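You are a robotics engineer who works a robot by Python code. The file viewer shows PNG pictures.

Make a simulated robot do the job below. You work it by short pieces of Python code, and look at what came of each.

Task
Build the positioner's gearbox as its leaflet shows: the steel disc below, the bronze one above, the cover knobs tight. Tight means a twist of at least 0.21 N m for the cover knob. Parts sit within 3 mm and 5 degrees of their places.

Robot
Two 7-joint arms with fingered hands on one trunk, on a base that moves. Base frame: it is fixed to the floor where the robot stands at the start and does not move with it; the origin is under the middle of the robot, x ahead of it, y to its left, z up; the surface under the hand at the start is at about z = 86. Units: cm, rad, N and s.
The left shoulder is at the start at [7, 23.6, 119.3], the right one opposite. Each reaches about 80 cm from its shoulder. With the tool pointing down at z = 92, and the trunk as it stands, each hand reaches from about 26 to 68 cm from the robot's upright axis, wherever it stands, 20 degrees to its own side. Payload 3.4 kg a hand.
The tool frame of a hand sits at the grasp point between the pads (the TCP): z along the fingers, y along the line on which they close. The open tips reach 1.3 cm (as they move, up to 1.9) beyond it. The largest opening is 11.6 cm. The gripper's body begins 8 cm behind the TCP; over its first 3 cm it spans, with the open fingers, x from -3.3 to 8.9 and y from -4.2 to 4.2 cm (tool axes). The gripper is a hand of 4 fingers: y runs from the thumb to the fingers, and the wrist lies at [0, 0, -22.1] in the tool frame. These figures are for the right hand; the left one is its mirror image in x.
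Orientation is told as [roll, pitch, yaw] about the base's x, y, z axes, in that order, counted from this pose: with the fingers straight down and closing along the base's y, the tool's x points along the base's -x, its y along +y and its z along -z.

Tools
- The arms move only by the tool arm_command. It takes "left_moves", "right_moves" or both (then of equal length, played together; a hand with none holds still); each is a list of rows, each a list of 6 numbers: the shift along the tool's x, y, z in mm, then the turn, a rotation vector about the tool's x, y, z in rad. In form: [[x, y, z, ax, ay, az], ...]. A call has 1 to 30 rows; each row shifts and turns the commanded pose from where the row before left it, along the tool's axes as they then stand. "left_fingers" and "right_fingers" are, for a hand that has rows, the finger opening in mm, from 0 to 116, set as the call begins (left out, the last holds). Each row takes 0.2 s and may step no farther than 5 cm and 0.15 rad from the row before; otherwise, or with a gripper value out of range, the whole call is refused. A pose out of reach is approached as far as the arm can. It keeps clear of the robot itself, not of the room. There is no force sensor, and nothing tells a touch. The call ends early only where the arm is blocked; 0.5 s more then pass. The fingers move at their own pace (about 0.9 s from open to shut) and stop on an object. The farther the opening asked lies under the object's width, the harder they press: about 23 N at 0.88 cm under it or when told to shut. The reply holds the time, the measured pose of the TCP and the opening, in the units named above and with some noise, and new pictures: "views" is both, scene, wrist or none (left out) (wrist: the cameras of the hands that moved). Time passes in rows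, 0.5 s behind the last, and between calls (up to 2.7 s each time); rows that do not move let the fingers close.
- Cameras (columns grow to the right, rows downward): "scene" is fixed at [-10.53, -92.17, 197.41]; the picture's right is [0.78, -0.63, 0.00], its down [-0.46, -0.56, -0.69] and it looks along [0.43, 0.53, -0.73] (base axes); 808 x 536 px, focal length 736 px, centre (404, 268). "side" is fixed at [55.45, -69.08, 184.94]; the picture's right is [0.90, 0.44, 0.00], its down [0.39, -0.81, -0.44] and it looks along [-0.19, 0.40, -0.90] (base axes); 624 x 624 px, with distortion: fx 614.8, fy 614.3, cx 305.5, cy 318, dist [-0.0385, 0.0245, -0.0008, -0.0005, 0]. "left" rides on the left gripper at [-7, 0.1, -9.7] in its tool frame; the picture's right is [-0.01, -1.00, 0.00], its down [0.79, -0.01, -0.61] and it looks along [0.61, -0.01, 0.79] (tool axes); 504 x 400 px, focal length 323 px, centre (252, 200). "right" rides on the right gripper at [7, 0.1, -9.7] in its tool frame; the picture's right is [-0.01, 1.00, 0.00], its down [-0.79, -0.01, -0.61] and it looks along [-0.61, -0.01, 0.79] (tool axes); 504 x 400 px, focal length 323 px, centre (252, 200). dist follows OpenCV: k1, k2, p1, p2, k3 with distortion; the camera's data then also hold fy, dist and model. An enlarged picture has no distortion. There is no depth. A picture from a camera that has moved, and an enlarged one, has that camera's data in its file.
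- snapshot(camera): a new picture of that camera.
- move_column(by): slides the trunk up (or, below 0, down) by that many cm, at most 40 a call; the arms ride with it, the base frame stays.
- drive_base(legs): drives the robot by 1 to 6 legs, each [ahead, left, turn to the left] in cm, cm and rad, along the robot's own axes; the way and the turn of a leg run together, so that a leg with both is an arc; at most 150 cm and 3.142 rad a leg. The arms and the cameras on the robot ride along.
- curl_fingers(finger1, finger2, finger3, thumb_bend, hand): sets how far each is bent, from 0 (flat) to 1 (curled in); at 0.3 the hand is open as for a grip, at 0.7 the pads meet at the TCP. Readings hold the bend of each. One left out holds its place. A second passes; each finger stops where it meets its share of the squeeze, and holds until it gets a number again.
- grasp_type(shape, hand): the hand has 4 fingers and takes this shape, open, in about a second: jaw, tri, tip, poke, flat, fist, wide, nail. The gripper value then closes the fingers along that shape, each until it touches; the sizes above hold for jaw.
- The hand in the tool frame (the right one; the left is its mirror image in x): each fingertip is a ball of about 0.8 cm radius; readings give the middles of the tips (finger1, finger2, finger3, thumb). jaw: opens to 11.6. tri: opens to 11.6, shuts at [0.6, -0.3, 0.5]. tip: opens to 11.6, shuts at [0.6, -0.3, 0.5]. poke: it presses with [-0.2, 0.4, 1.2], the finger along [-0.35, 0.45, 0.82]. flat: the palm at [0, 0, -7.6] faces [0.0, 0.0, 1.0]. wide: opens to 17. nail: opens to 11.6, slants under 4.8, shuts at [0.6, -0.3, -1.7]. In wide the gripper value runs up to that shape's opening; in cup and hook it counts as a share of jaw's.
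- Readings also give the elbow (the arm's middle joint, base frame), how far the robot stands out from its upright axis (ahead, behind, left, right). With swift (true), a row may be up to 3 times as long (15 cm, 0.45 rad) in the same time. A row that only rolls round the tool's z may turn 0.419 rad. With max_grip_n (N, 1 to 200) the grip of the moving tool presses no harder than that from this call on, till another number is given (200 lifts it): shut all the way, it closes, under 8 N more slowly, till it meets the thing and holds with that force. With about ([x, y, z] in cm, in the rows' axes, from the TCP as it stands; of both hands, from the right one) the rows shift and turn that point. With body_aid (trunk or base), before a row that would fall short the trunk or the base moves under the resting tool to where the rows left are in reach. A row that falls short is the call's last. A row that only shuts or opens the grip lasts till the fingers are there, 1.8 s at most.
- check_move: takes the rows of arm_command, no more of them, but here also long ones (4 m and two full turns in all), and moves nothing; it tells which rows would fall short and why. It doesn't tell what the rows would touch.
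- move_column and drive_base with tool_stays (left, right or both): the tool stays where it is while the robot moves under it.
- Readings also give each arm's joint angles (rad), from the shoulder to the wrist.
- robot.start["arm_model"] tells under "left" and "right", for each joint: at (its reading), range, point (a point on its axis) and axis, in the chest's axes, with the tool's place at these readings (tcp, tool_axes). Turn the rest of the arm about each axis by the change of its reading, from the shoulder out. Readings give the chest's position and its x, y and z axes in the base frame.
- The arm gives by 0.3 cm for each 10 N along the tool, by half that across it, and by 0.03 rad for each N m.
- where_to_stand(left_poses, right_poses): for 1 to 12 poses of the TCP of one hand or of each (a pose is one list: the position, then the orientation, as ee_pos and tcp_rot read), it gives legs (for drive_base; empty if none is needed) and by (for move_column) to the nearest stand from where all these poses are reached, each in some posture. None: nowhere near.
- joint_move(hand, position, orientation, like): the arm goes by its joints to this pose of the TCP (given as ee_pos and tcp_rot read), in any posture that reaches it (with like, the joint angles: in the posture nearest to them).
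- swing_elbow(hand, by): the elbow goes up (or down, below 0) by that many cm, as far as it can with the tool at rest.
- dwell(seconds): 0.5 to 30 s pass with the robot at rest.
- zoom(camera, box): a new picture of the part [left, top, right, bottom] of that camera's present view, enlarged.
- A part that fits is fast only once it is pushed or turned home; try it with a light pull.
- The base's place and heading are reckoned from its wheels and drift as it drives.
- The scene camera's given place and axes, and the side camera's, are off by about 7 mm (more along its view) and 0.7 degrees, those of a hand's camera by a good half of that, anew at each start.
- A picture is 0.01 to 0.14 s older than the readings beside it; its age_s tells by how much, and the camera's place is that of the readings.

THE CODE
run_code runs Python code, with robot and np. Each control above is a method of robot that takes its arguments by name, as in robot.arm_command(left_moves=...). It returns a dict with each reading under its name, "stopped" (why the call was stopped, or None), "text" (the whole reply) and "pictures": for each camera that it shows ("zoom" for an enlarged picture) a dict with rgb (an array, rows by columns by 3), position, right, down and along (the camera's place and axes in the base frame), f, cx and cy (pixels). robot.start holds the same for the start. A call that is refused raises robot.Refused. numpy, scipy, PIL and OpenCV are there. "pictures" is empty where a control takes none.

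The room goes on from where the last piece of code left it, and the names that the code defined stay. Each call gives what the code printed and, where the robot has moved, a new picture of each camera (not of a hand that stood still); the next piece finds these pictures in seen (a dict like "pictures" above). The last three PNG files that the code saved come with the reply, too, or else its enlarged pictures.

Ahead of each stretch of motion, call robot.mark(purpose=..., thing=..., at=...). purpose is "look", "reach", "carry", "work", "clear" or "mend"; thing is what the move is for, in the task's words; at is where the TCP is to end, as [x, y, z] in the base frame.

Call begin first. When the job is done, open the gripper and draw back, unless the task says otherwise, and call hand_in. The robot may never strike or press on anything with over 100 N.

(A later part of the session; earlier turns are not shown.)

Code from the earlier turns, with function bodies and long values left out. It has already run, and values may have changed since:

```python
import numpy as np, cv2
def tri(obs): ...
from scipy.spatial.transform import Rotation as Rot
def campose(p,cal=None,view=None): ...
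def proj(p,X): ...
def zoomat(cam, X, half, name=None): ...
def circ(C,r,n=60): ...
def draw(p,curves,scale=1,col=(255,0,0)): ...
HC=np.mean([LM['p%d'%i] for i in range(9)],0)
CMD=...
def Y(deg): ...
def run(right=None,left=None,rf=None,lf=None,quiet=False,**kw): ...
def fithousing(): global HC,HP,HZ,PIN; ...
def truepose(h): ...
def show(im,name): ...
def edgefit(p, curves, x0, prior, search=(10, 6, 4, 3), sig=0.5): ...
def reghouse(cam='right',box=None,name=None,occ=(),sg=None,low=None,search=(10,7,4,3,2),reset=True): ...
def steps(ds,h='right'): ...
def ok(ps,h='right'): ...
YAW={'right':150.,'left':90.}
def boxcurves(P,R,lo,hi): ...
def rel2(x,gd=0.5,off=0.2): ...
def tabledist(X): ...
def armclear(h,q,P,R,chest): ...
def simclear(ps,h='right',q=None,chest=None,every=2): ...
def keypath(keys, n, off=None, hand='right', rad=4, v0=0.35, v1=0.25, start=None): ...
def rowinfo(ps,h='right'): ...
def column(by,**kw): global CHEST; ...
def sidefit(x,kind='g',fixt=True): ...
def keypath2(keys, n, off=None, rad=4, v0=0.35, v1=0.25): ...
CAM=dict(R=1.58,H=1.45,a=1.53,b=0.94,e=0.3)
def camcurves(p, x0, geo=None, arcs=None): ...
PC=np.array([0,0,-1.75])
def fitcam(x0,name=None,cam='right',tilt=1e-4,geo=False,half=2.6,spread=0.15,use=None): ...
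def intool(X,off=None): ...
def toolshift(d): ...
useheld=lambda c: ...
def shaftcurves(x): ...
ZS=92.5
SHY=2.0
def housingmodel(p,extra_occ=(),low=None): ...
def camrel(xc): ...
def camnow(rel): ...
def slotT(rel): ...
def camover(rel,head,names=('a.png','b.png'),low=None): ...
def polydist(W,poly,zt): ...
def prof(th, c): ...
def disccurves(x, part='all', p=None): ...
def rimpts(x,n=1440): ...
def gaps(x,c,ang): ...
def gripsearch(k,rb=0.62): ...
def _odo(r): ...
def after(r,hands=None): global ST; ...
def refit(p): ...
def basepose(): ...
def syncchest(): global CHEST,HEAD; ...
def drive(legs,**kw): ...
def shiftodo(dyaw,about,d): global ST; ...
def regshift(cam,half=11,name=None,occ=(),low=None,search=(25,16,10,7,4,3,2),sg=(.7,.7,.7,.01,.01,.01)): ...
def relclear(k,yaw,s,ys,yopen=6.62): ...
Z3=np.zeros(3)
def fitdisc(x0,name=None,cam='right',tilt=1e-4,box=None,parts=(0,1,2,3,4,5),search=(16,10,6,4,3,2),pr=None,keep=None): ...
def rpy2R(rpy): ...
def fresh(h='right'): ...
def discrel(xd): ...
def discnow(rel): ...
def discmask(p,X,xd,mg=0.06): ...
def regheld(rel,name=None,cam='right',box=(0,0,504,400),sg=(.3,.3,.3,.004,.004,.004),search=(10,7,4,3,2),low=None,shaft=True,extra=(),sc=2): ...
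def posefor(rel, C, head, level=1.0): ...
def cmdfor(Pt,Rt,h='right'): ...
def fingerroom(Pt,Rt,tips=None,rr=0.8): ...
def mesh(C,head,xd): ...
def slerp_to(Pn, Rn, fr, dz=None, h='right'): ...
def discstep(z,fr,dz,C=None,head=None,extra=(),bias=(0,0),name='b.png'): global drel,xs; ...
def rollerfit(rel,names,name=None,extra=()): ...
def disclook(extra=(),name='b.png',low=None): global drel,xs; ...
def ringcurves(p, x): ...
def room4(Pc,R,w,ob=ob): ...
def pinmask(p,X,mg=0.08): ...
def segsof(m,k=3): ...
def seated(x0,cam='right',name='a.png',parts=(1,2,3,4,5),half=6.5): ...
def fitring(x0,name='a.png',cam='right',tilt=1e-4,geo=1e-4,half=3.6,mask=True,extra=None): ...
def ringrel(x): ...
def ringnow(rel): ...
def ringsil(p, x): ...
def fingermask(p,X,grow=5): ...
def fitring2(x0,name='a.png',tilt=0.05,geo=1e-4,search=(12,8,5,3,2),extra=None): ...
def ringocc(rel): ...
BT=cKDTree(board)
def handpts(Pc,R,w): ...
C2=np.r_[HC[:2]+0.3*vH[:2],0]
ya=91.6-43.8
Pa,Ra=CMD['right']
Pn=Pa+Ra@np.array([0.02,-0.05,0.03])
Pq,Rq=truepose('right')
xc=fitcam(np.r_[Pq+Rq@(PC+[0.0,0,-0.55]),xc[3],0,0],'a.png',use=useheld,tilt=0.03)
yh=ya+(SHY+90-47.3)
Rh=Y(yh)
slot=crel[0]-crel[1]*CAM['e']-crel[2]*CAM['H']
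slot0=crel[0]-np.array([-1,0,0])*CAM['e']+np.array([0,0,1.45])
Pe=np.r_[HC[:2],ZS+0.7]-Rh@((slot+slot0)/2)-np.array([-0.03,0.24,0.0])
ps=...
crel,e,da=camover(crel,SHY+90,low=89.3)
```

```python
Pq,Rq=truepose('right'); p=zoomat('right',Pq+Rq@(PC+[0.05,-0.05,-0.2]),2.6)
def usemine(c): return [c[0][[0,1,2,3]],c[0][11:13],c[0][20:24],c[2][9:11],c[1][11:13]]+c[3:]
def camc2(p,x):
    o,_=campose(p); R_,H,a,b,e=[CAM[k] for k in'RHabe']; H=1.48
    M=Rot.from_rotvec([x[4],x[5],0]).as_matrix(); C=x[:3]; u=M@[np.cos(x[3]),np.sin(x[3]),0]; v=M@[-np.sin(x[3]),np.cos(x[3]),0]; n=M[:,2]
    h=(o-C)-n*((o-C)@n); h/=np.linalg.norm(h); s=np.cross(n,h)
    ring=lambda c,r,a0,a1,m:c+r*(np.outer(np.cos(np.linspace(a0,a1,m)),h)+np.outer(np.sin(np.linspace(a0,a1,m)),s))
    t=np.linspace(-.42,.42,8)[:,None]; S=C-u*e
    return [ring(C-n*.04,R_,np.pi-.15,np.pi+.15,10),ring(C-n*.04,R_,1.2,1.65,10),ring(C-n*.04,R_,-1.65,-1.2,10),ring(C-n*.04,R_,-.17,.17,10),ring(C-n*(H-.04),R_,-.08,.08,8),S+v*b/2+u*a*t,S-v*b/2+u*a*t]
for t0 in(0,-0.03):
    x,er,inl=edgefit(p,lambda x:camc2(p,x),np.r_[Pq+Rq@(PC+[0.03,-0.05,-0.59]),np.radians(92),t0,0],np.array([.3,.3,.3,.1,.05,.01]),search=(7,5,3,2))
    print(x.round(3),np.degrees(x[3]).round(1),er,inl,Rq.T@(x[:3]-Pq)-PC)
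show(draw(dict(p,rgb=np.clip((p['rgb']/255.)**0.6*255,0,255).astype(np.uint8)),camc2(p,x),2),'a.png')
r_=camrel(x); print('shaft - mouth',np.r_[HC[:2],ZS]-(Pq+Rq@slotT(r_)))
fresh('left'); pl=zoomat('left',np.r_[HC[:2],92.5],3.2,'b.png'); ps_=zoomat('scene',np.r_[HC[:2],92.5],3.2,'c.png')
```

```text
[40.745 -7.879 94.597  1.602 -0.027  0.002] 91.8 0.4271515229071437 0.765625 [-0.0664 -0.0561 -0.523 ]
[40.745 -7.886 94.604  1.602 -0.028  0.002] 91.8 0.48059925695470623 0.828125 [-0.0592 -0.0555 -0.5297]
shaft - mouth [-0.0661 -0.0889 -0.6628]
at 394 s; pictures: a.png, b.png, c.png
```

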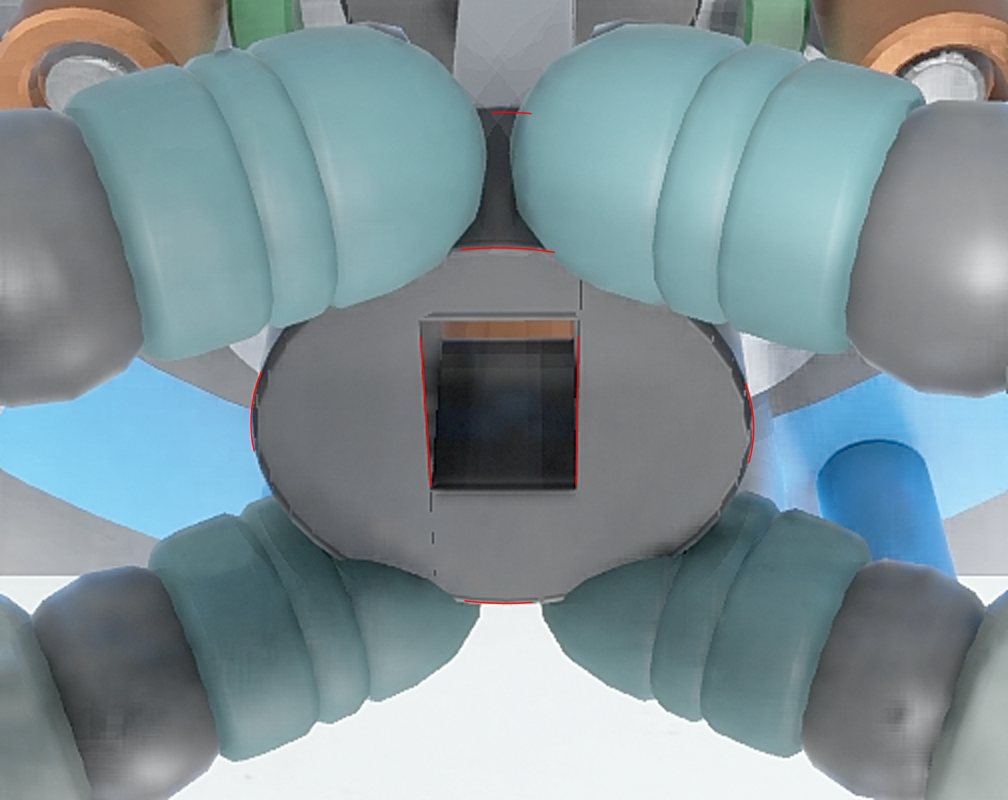

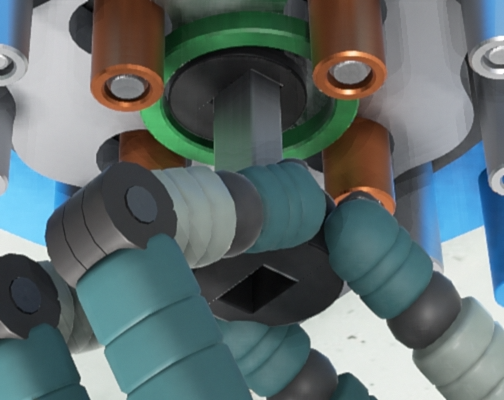

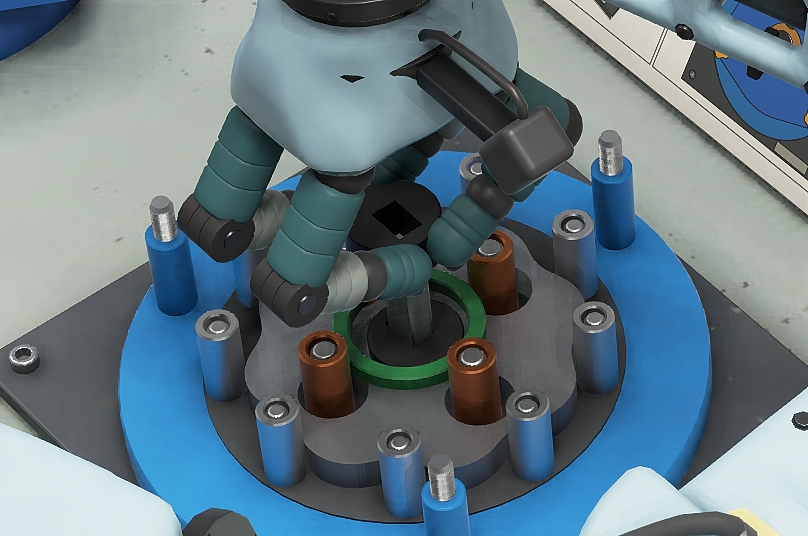

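```python
occ_=[(x[:3]-[0,0,0.7],1.9)]+[(Pq+Rq@np.array([xx,0,-9.5]),4.2) for xx in(0,3,6)]
reghouse('scene',[290,232,384,294.3],None,occ_,sg=(.3,.3,.3,.001,.001,.001),low=89.3,search=(8,5,3,2))
dH,rv=regshift('left',half=8,occ=occ_,low=89.3,name='c.png',sg=(.5,.5,.5,.005,.005,.005))
def slotcurves(x):
    a,b,e=CAM['a']-0.04,CAM['b'],CAM['e']; M=Rot.from_rotvec([x[4],x[5],0]).as_matrix(); u=M@[np.cos(x[3]),np.sin(x[3]),0]; v=M@[-np.sin(x[3]),np.cos(x[3]),0]; S=x[:3]-u*e; t=np.linspace(-.42,.42,8)[:,None]
    return [S+u*a/2+v*b*t,S-u*a/2+v*b*t,S+v*b/2+u*a*t,S-v*b/2+u*a*t]
rays=[]
ims=[]
for cam in('scene','left','right'):
    pz=zoomat(cam,x[:3],1.8); pz=dict(pz,rgb=np.clip((pz['rgb']/255.)**0.6*255,0,255).astype(np.uint8))
    xx,er,inl=edgefit(pz,lambda y_:slotcurves(np.r_[y_[:2],x[2],y_[2],x[4:6]]),np.r_[x[:2],x[3]],np.array([.3,.3,.1]),search=(14,9,6,4,3))
    C_=np.r_[xx[:2],x[2]]; print(cam,C_.round(3),np.degrees(xx[2]).round(1),round(er,2),round(inl,2)); rays.append((pz,*proj(pz,C_)))
    ims.append(cv2.resize(draw(pz,slotcurves(np.r_[C_,xx[2],x[4:6]])),None,fx=400/pz['rgb'].shape[0],fy=400/pz['rgb'].shape[0]))
show(np.hstack(ims),'a.png'); print(tri(rays))
```

```text
housing reg scene [-0.063 -0.026  0.139 -0.     0.     0.   ] n 294 med 0.91 inl 0.48
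housing reg left [ 0.075 -0.009  0.026  0.002 -0.001 -0.001] n 428 med 0.56 inl 0.63
left shift at housing [ 0.02   0.068 -0.087] rot [0.0008 0.0017 0.0002] tcp shift [ 0.046  0.051 -0.039]
scene [40.73  -7.853 94.604] 91.3 0.2 0.91
left [40.722 -7.937 94.604] 91.5 0.41 0.75
right [40.75  -7.906 94.604] 91.7 0.31 0.72
(array([40.7222, -7.9058, 94.6247]), [0.029127253408749082, 0.022537943710045694, 0.031184161243781826])
at 394 s; pictures: c.png, a.png
```

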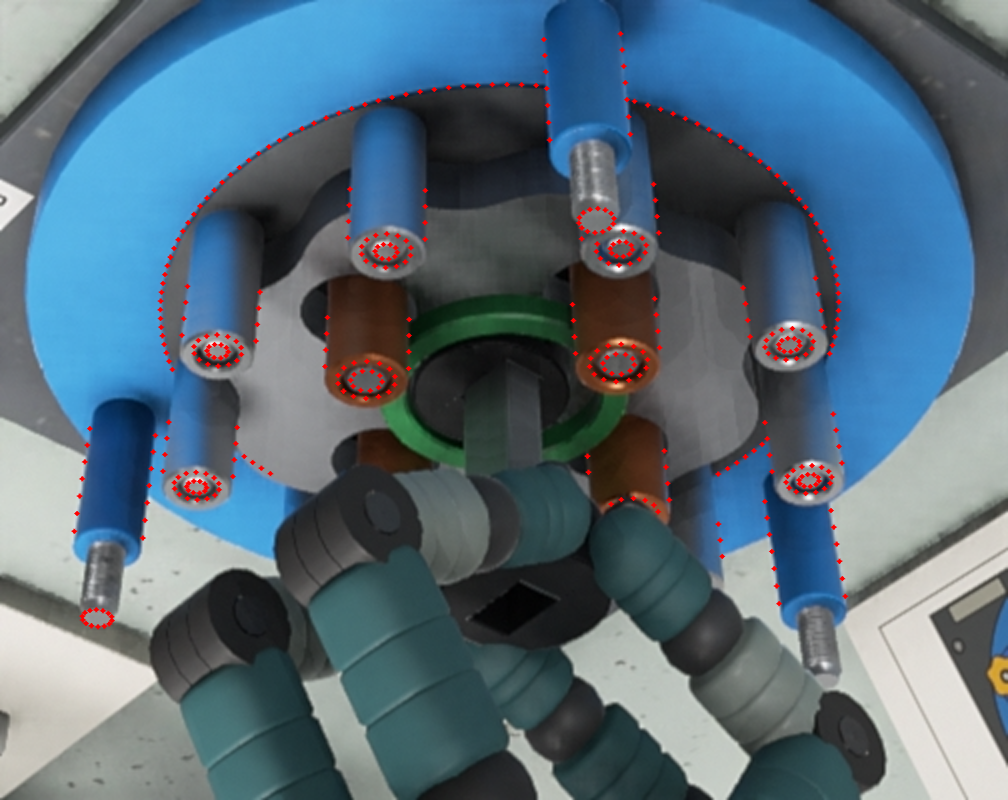

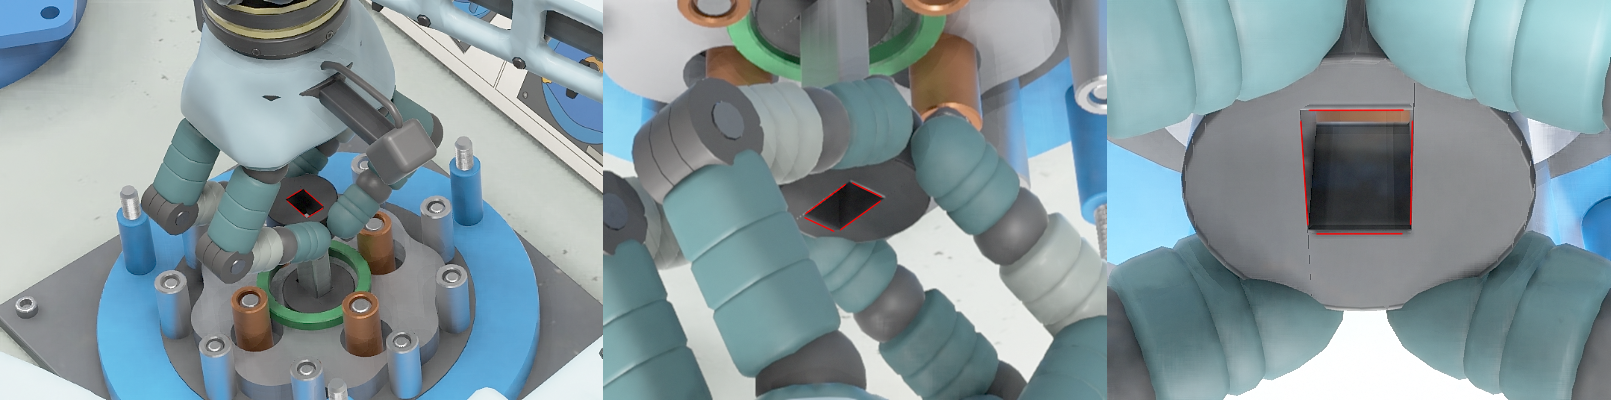

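```python
xc=np.r_[40.722,-7.906,94.625,np.radians(91.6),-0.022,0.002]; crel=camrel(xc); print(crel)
Ctop=np.r_[HC[:2]+0.295*np.array([np.cos(np.radians(92)),np.sin(np.radians(92))]),94.625-1.35]
Pt,Rt=posefor(crel,Ctop,92.0); Pn,Rn=cmdfor(Pt,Rt); print(Pn-CMD['right'][0])
run(right=slerp_to(Pn,Rn,[.6,1,1,1,1,1],[.12,.3,.45,.62,.82,1])); fresh()
def cam2look():
    global crel
    reghouse('right',[20,0,480,365],'b.png',[(camnow(crel)[:3]-[0,0,0.7],1.9)],low=89.3,sg=(.3,.3,.3,.002,.002,.003))
    x0=camnow(crel); p=zoomat('right',x0[:3]-[0,0,.3],2.6)
    x,er,inl=edgefit(p,lambda x:camc2(p,x),x0,np.array([.05,.05,.05,.1,.01,.01]),search=(7,5,3,2))
    show(draw(dict(p,rgb=np.clip((p['rgb']/255.)**0.6*255,0,255).astype(np.uint8)),camc2(p,x),2),'a.png')
    print('cam',x0.round(3),x.round(3),round(er,2),'off',(x0[:2]-Ctop[:2]).round(3),'bottom',round(x0[2]-1.48,2))
cam2look()
```

```text
(array([-0.0405, -0.0317, -2.3007]), array([-0.9997, -0.0092,  0.0232]), array([-0.0232, -0.0008, -0.9997]))
[-0.0427 -0.0595 -1.3504]
right t 395.8 pos [40.721 -7.961 90.91 ] rpy [-0.003, -0.018, 1.6195] err [ 0.11  0.28 -0.04] [-0.004 -0.    -0.002] w 0.68 stop None
   tips [[1.83, 0.73, -2.03], [-1.91, 0.96, -1.91], [-1.86, -1.06, -1.92], [1.91, -0.93, -2.06]] q [1.473, 0.705, -1.424, 2.002, -1.616, 1.662, 1.937] chest [2.45, -26.25, 112.0]
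housing reg right [ 0.077 -0.051 -0.094 -0.005  0.002  0.004] n 195 med 0.45 inl 0.7
cam [40.656 -8.03  93.286  1.608 -0.001  0.002] [40.679 -7.996 93.263  1.621 -0.009  0.006] 0.37 off [-0.019 -0.014] bottom 91.81
at 396 s; pictures: scene, right, side, b.png, a.png
```

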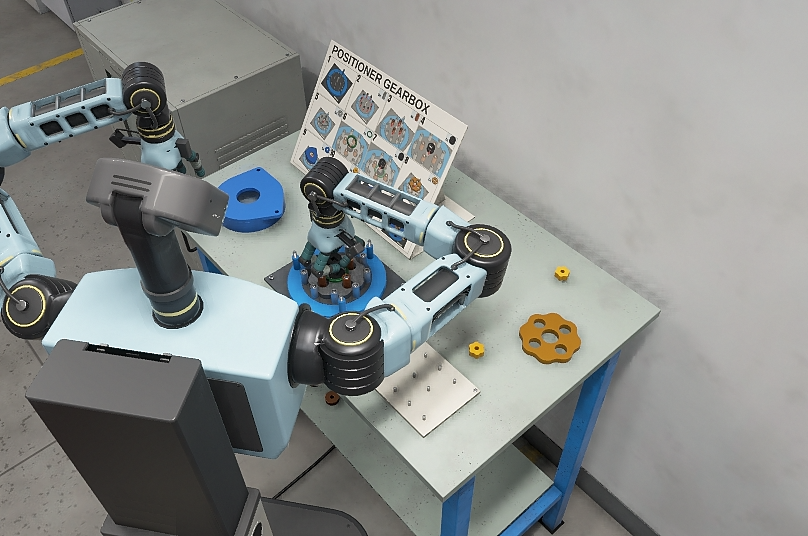

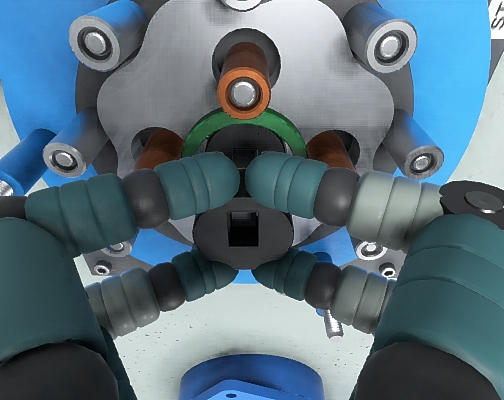

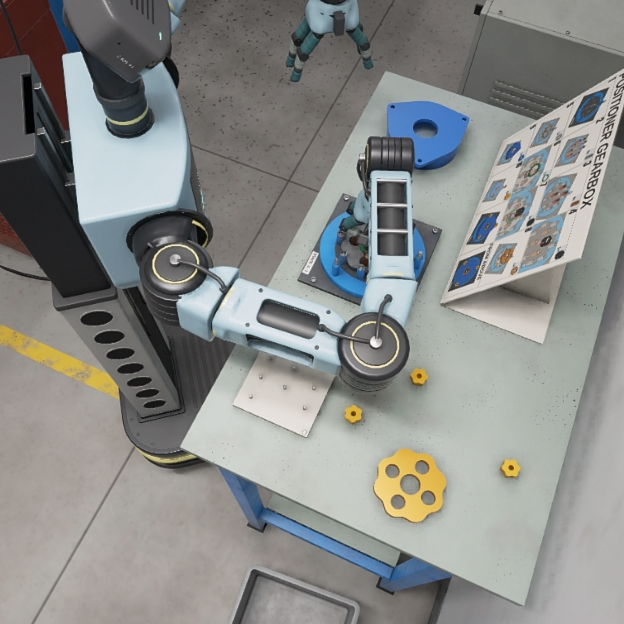

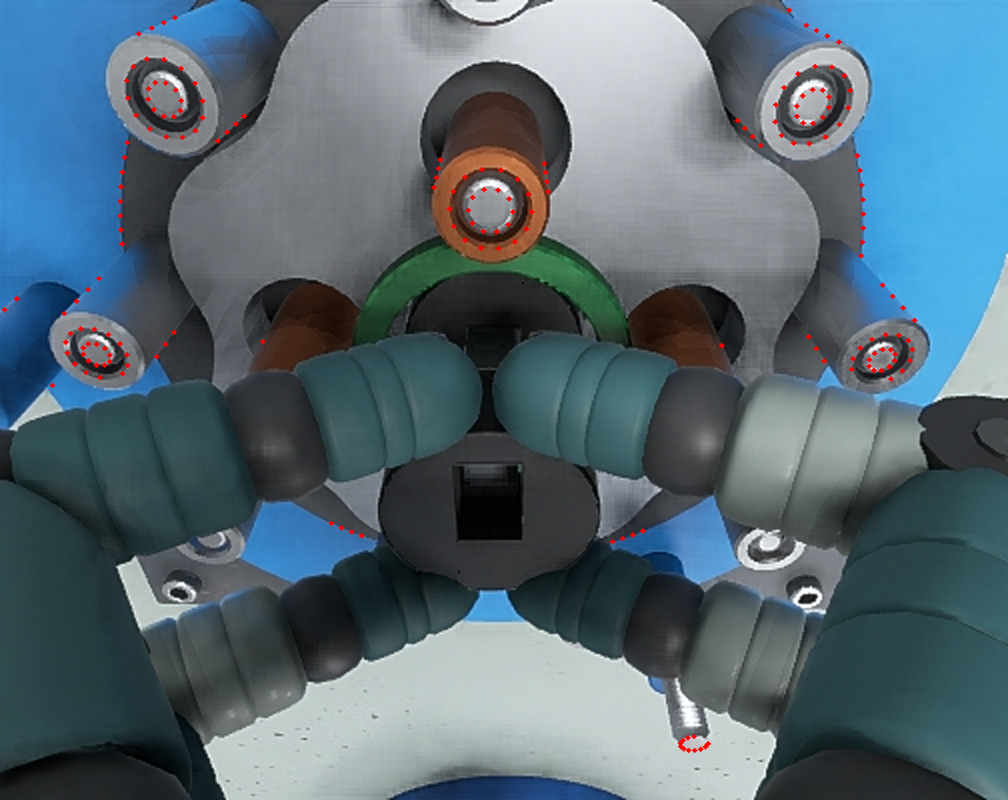

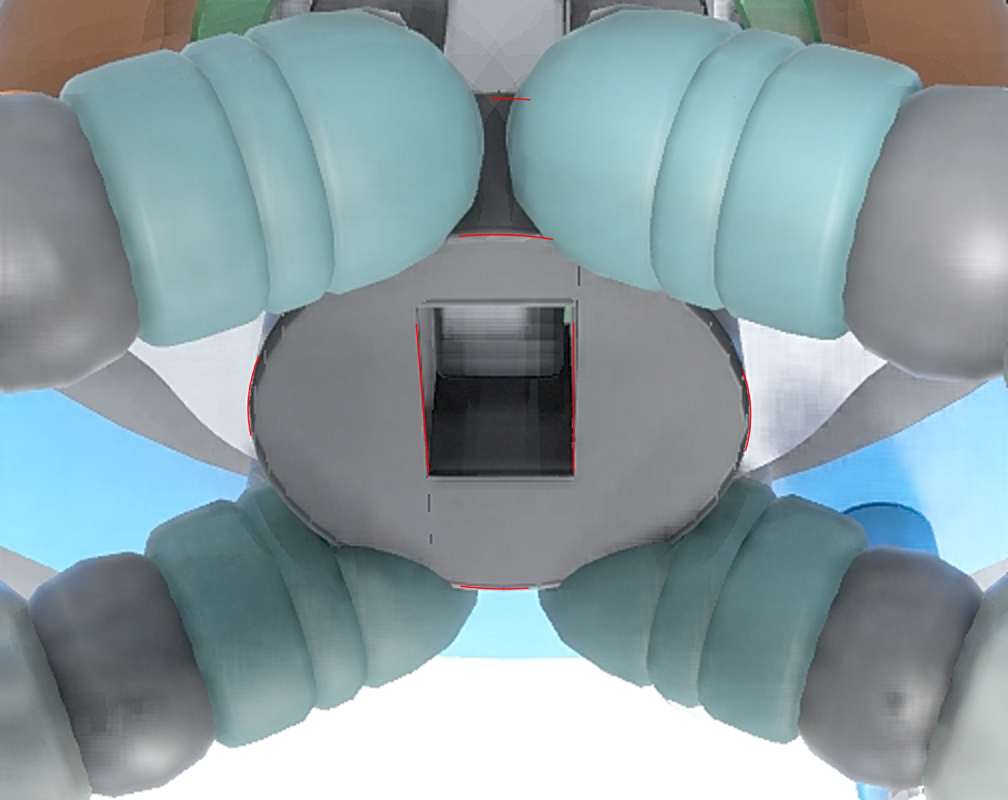

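```python
run(right=steps([[0,-0.01,-z] for z in(0.25,0.6,1.0,1.4,1.7,1.88)])); fresh(); cam2look()
```

```text
right t 397.9 pos [40.602 -7.86  89.06 ] rpy [-0.003, -0.018, 1.6205] err [-0.01  0.39 -0.01] [-0.004 -0.    -0.001] w 0.66 stop None
   tips [[1.83, 0.73, -2.03], [-1.91, 0.96, -1.91], [-1.86, -1.06, -1.92], [1.91, -0.93, -2.06]] q [1.44, 0.712, -1.45, 2.007, -1.658, 1.628, 1.934] chest [2.44, -26.1, 111.91]
housing reg right [-0.026 -0.181 -0.101 -0.005  0.001  0.003] n 194 med 0.61 inl 0.58
cam [40.656 -8.026 91.364  1.609 -0.    -0.   ] [40.689 -7.936 91.334  1.596  0.031  0.017] 0.46 off [-0.019 -0.01 ] bottom 89.88
at 398 s; pictures: scene, right, side, b.png, a.png
```

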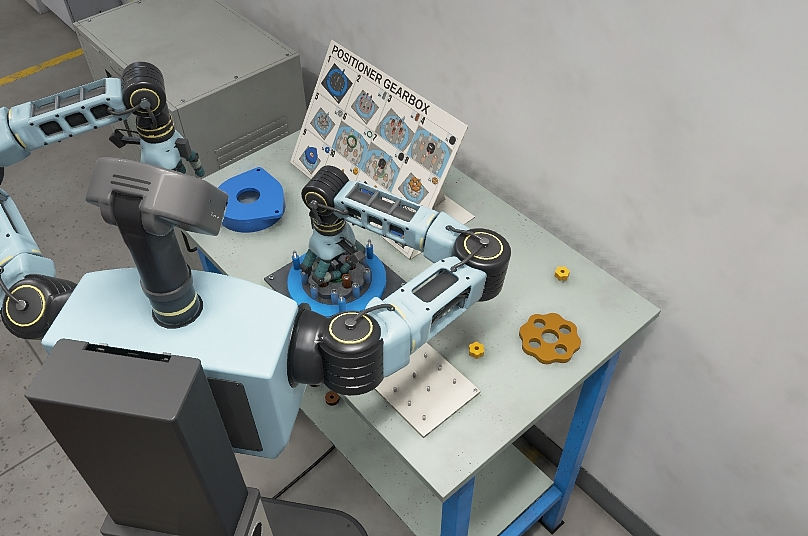

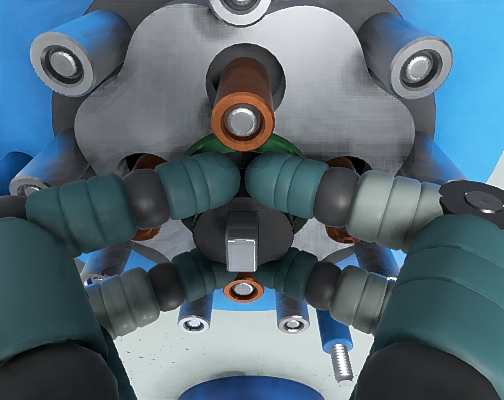

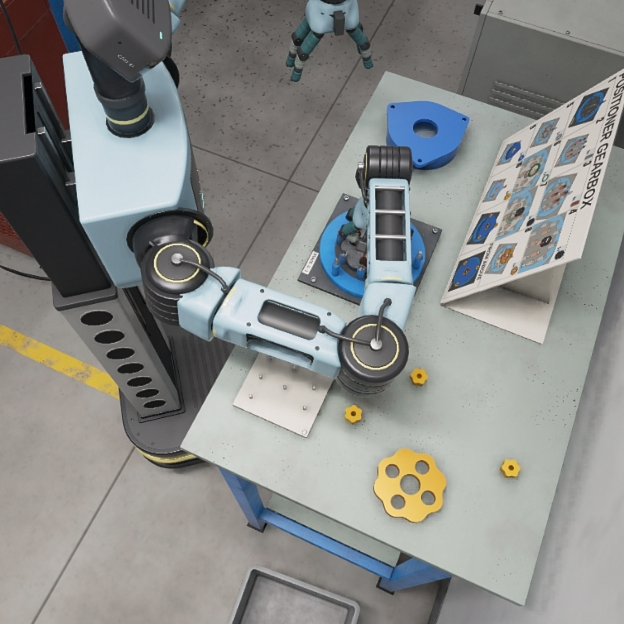

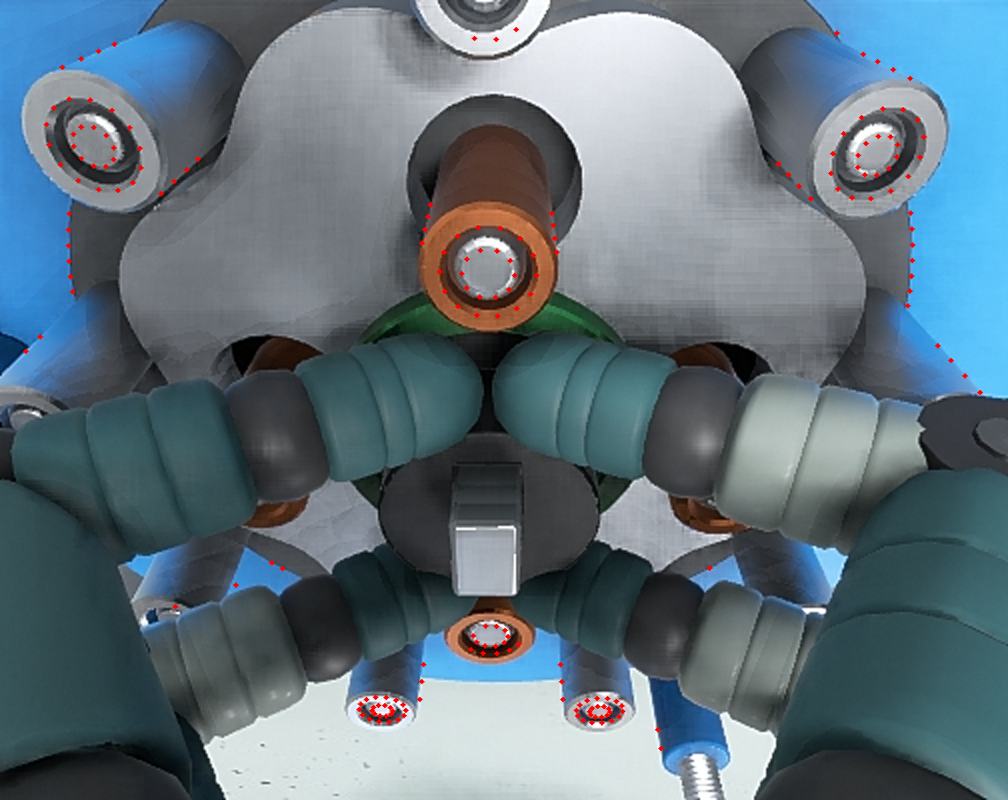

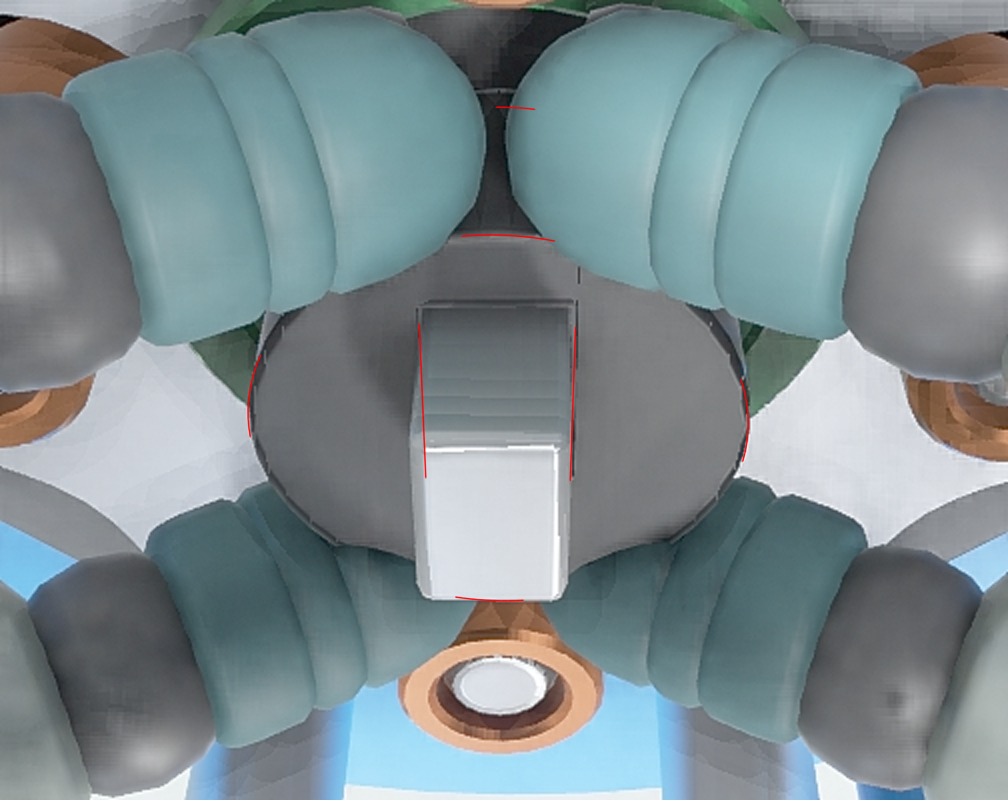

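```python
robot.mark(purpose='clear',thing='cam 2',at=[float(v) for v in CMD['right'][0]+[0,0,4.5]])
run(right=steps([[0,0,0],[0,0,0.0],[0,0,0.0],[0,0,0.3],[0,0,1.0],[0,0,2.2],[0,0,3.6],[0,0,4.5]]),rf=18); fresh()
reghouse('right',[20,0,480,365],'b.png',[],low=89.3,sg=(.3,.3,.3,.002,.002,.003))
fresh('left'); pl=zoomat('left',np.r_[HC[:2],90.5],3.2,'a.png'); ps_=zoomat('scene',np.r_[HC[:2],90.5],3.2,'c.png')
```

```text
right t 400.7 pos [40.612 -7.88  93.52 ] rpy [-0.005, -0.018, 1.6205] err [-0.    0.37 -0.05] [-0.004 -0.002 -0.001] w 1.81 stop None
   tips [[1.96, 1.68, -1.65], [-1.84, 1.7, -1.72], [-1.93, -1.67, -1.71], [1.89, -1.76, -1.74]] q [1.508, 0.702, -1.382, 2.0, -1.566, 1.709, 1.943] chest [2.43, -26.1, 111.91]
housing reg right [-0.03  -0.175 -0.08  -0.002  0.003  0.002] n 280 med 0.48 inl 0.75
at 401 s; pictures: scene, right, side, b.png, a.png, c.png
```

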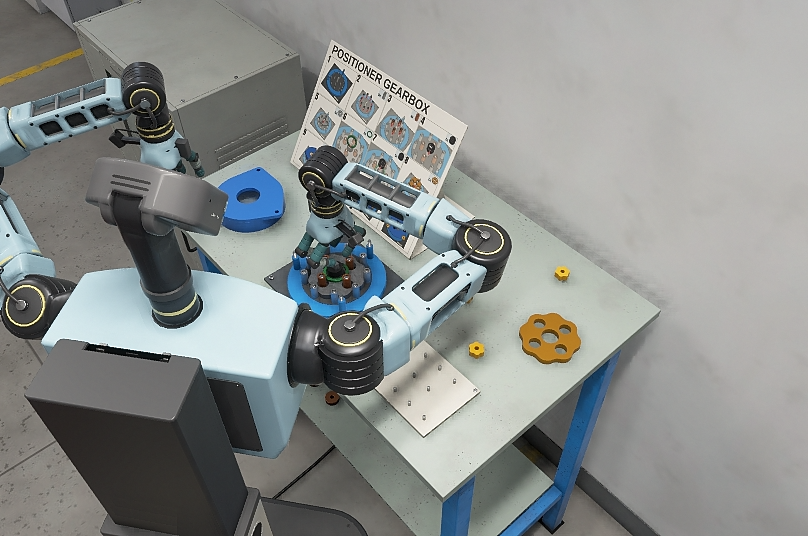

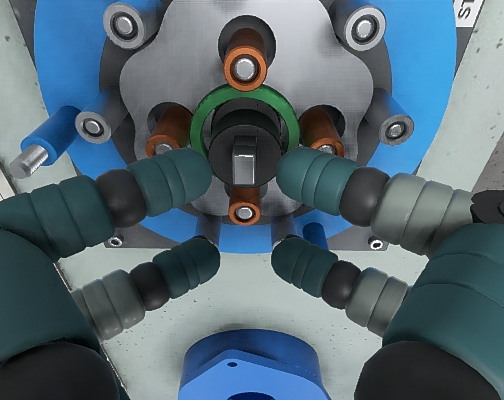

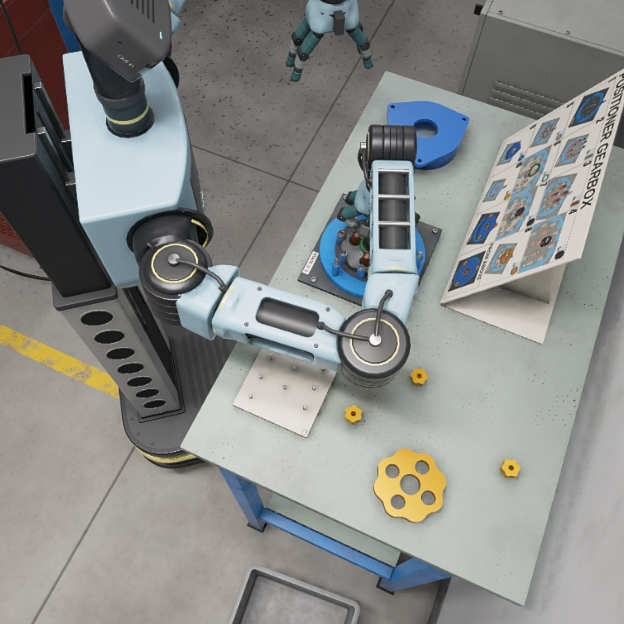

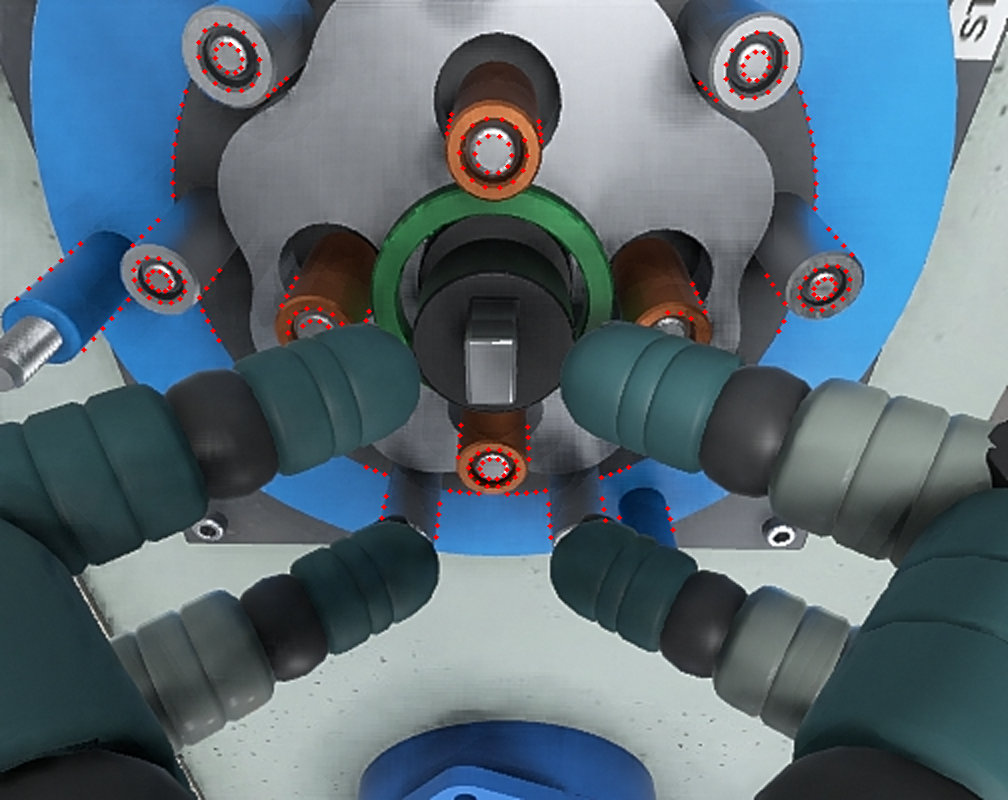

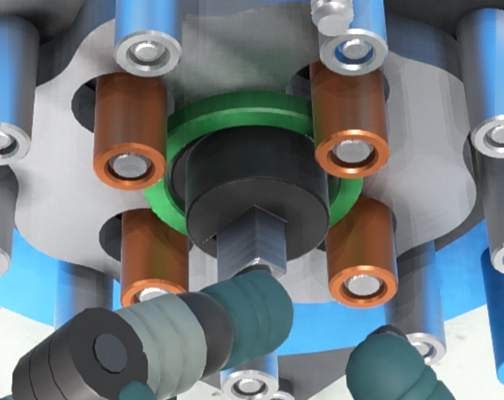

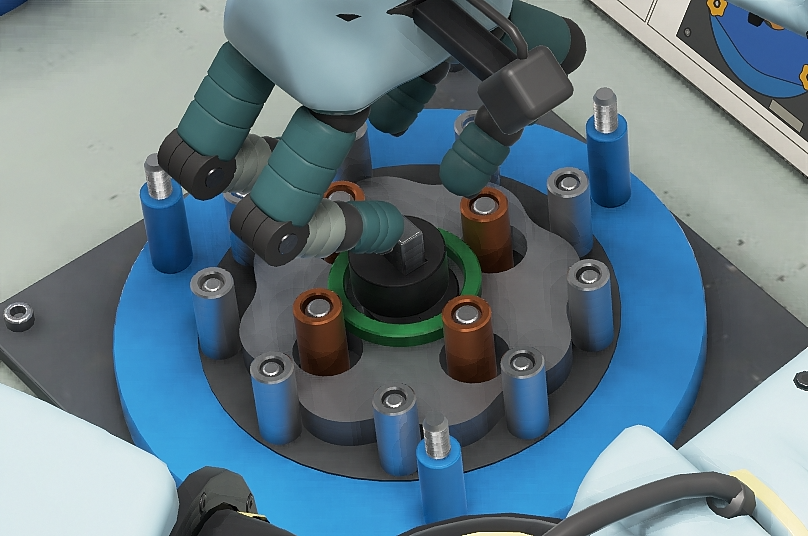

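```python
occ_=[(truepose('right')[0]+truepose('right')[1]@np.array([xx,0,-9.5]),4.2) for xx in(0,3,6)]+[(np.r_[Ctop[:2],90.4],1.8)]
dH,rv=regshift('left',half=8,occ=occ_,low=89.3,sg=(.5,.5,.5,.005,.005,.005))
rays=[];ims=[]
for cam,arcs in(('left',[(-1.5,1.6)]),('right',[(-1.2,1.2),(2.3,2.75),(3.55,4.0)]),('scene',[(-0.8,2.2)])):
    pz=zoomat(cam,np.r_[Ctop[:2],90.9],2.4); pz=dict(pz,rgb=np.clip((pz['rgb']/255.)**0.5*255,0,255).astype(np.uint8)); o,_=campose(pz); a0=np.arctan2(*(o-Ctop)[[1,0]])
    cv=lambda y_:[circ(np.r_[y_[:2],91.0],1.58,np.linspace(a0+a,a0+b,24)) if False else np.r_[y_[:2],91.0]+1.58*np.stack([np.cos(np.linspace(a0+a,a0+b,24)),np.sin(np.linspace(a0+a,a0+b,24)),np.zeros(24)],1) for a,b in arcs]
    xx,er,inl=edgefit(pz,cv,Ctop[:2],np.array([.3,.3]),search=(12,8,5,3)); print(cam,xx.round(3),round(er,2),round(inl,2)); rays.append((pz,*proj(pz,np.r_[xx,91.0])))
    ims.append(cv2.resize(draw(pz,cv(xx)),None,fx=400/pz['rgb'].shape[0],fy=400/pz['rgb'].shape[0]))
show(np.hstack(ims),'a.png'); print(tri(rays),Ctop)
```

```text
housing reg left [-0.027  0.171 -0.086  0.007  0.002  0.   ] n 495 med 0.59 inl 0.59
left shift at housing [-0.032  0.119 -0.077] rot [0.0063 0.0034 0.001 ] tcp shift [ 0.006 -0.012  0.119]
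left [40.779 -8.209] 0.46 0.62
right [40.659 -7.99 ] 0.57 0.68
scene [40.73  -7.942] 0.22 0.79
(array([40.656 , -8.07  , 91.1441]), [0.006854682175896037, 0.007912708693837074, 0.010556145294638159]) [40.6748 -8.0159 93.275 ]
at 401 s; pictures: a.png
```

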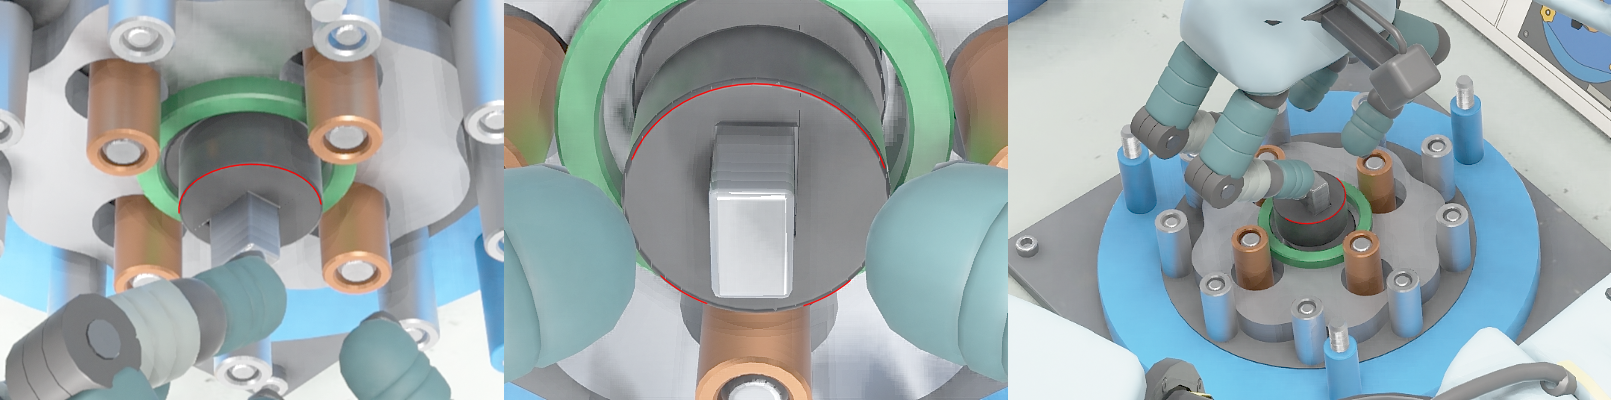

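```python
PZ={}
for cam,nm in(('left','a.png'),('scene','b.png'),('right','c.png')):
    pz=zoomat(cam,np.r_[Ctop[:2],90.6],2.4); pz=dict(pz,rgb=np.clip((pz['rgb']/255.)**0.5*255,0,255).astype(np.uint8)); PZ[cam]=pz
    th_=np.linspace(0,2*np.pi,80); e=np.stack([np.cos(th_),np.sin(th_),0*th_],1)
    cs=[np.r_[Ctop[:2],91.05-0.05]+1.6*e,np.r_[Ctop[:2],89.55+0.05]+1.6*e]+[np.r_[PIN[n][:2],HZ-0.05]+0.8*e for n in('q0','q1','q2','q3')]
    im=draw(pz,[c[i:i+1] for c in cs for i in range(0,80,4)],2)
    if cam=='scene': im=im[200:800,500:1200]; im=cv2.resize(im,None,fx=1.5,fy=1.5)
    show(im,nm)
```

```text
at 401 s; pictures: a.png, b.png, c.png
```

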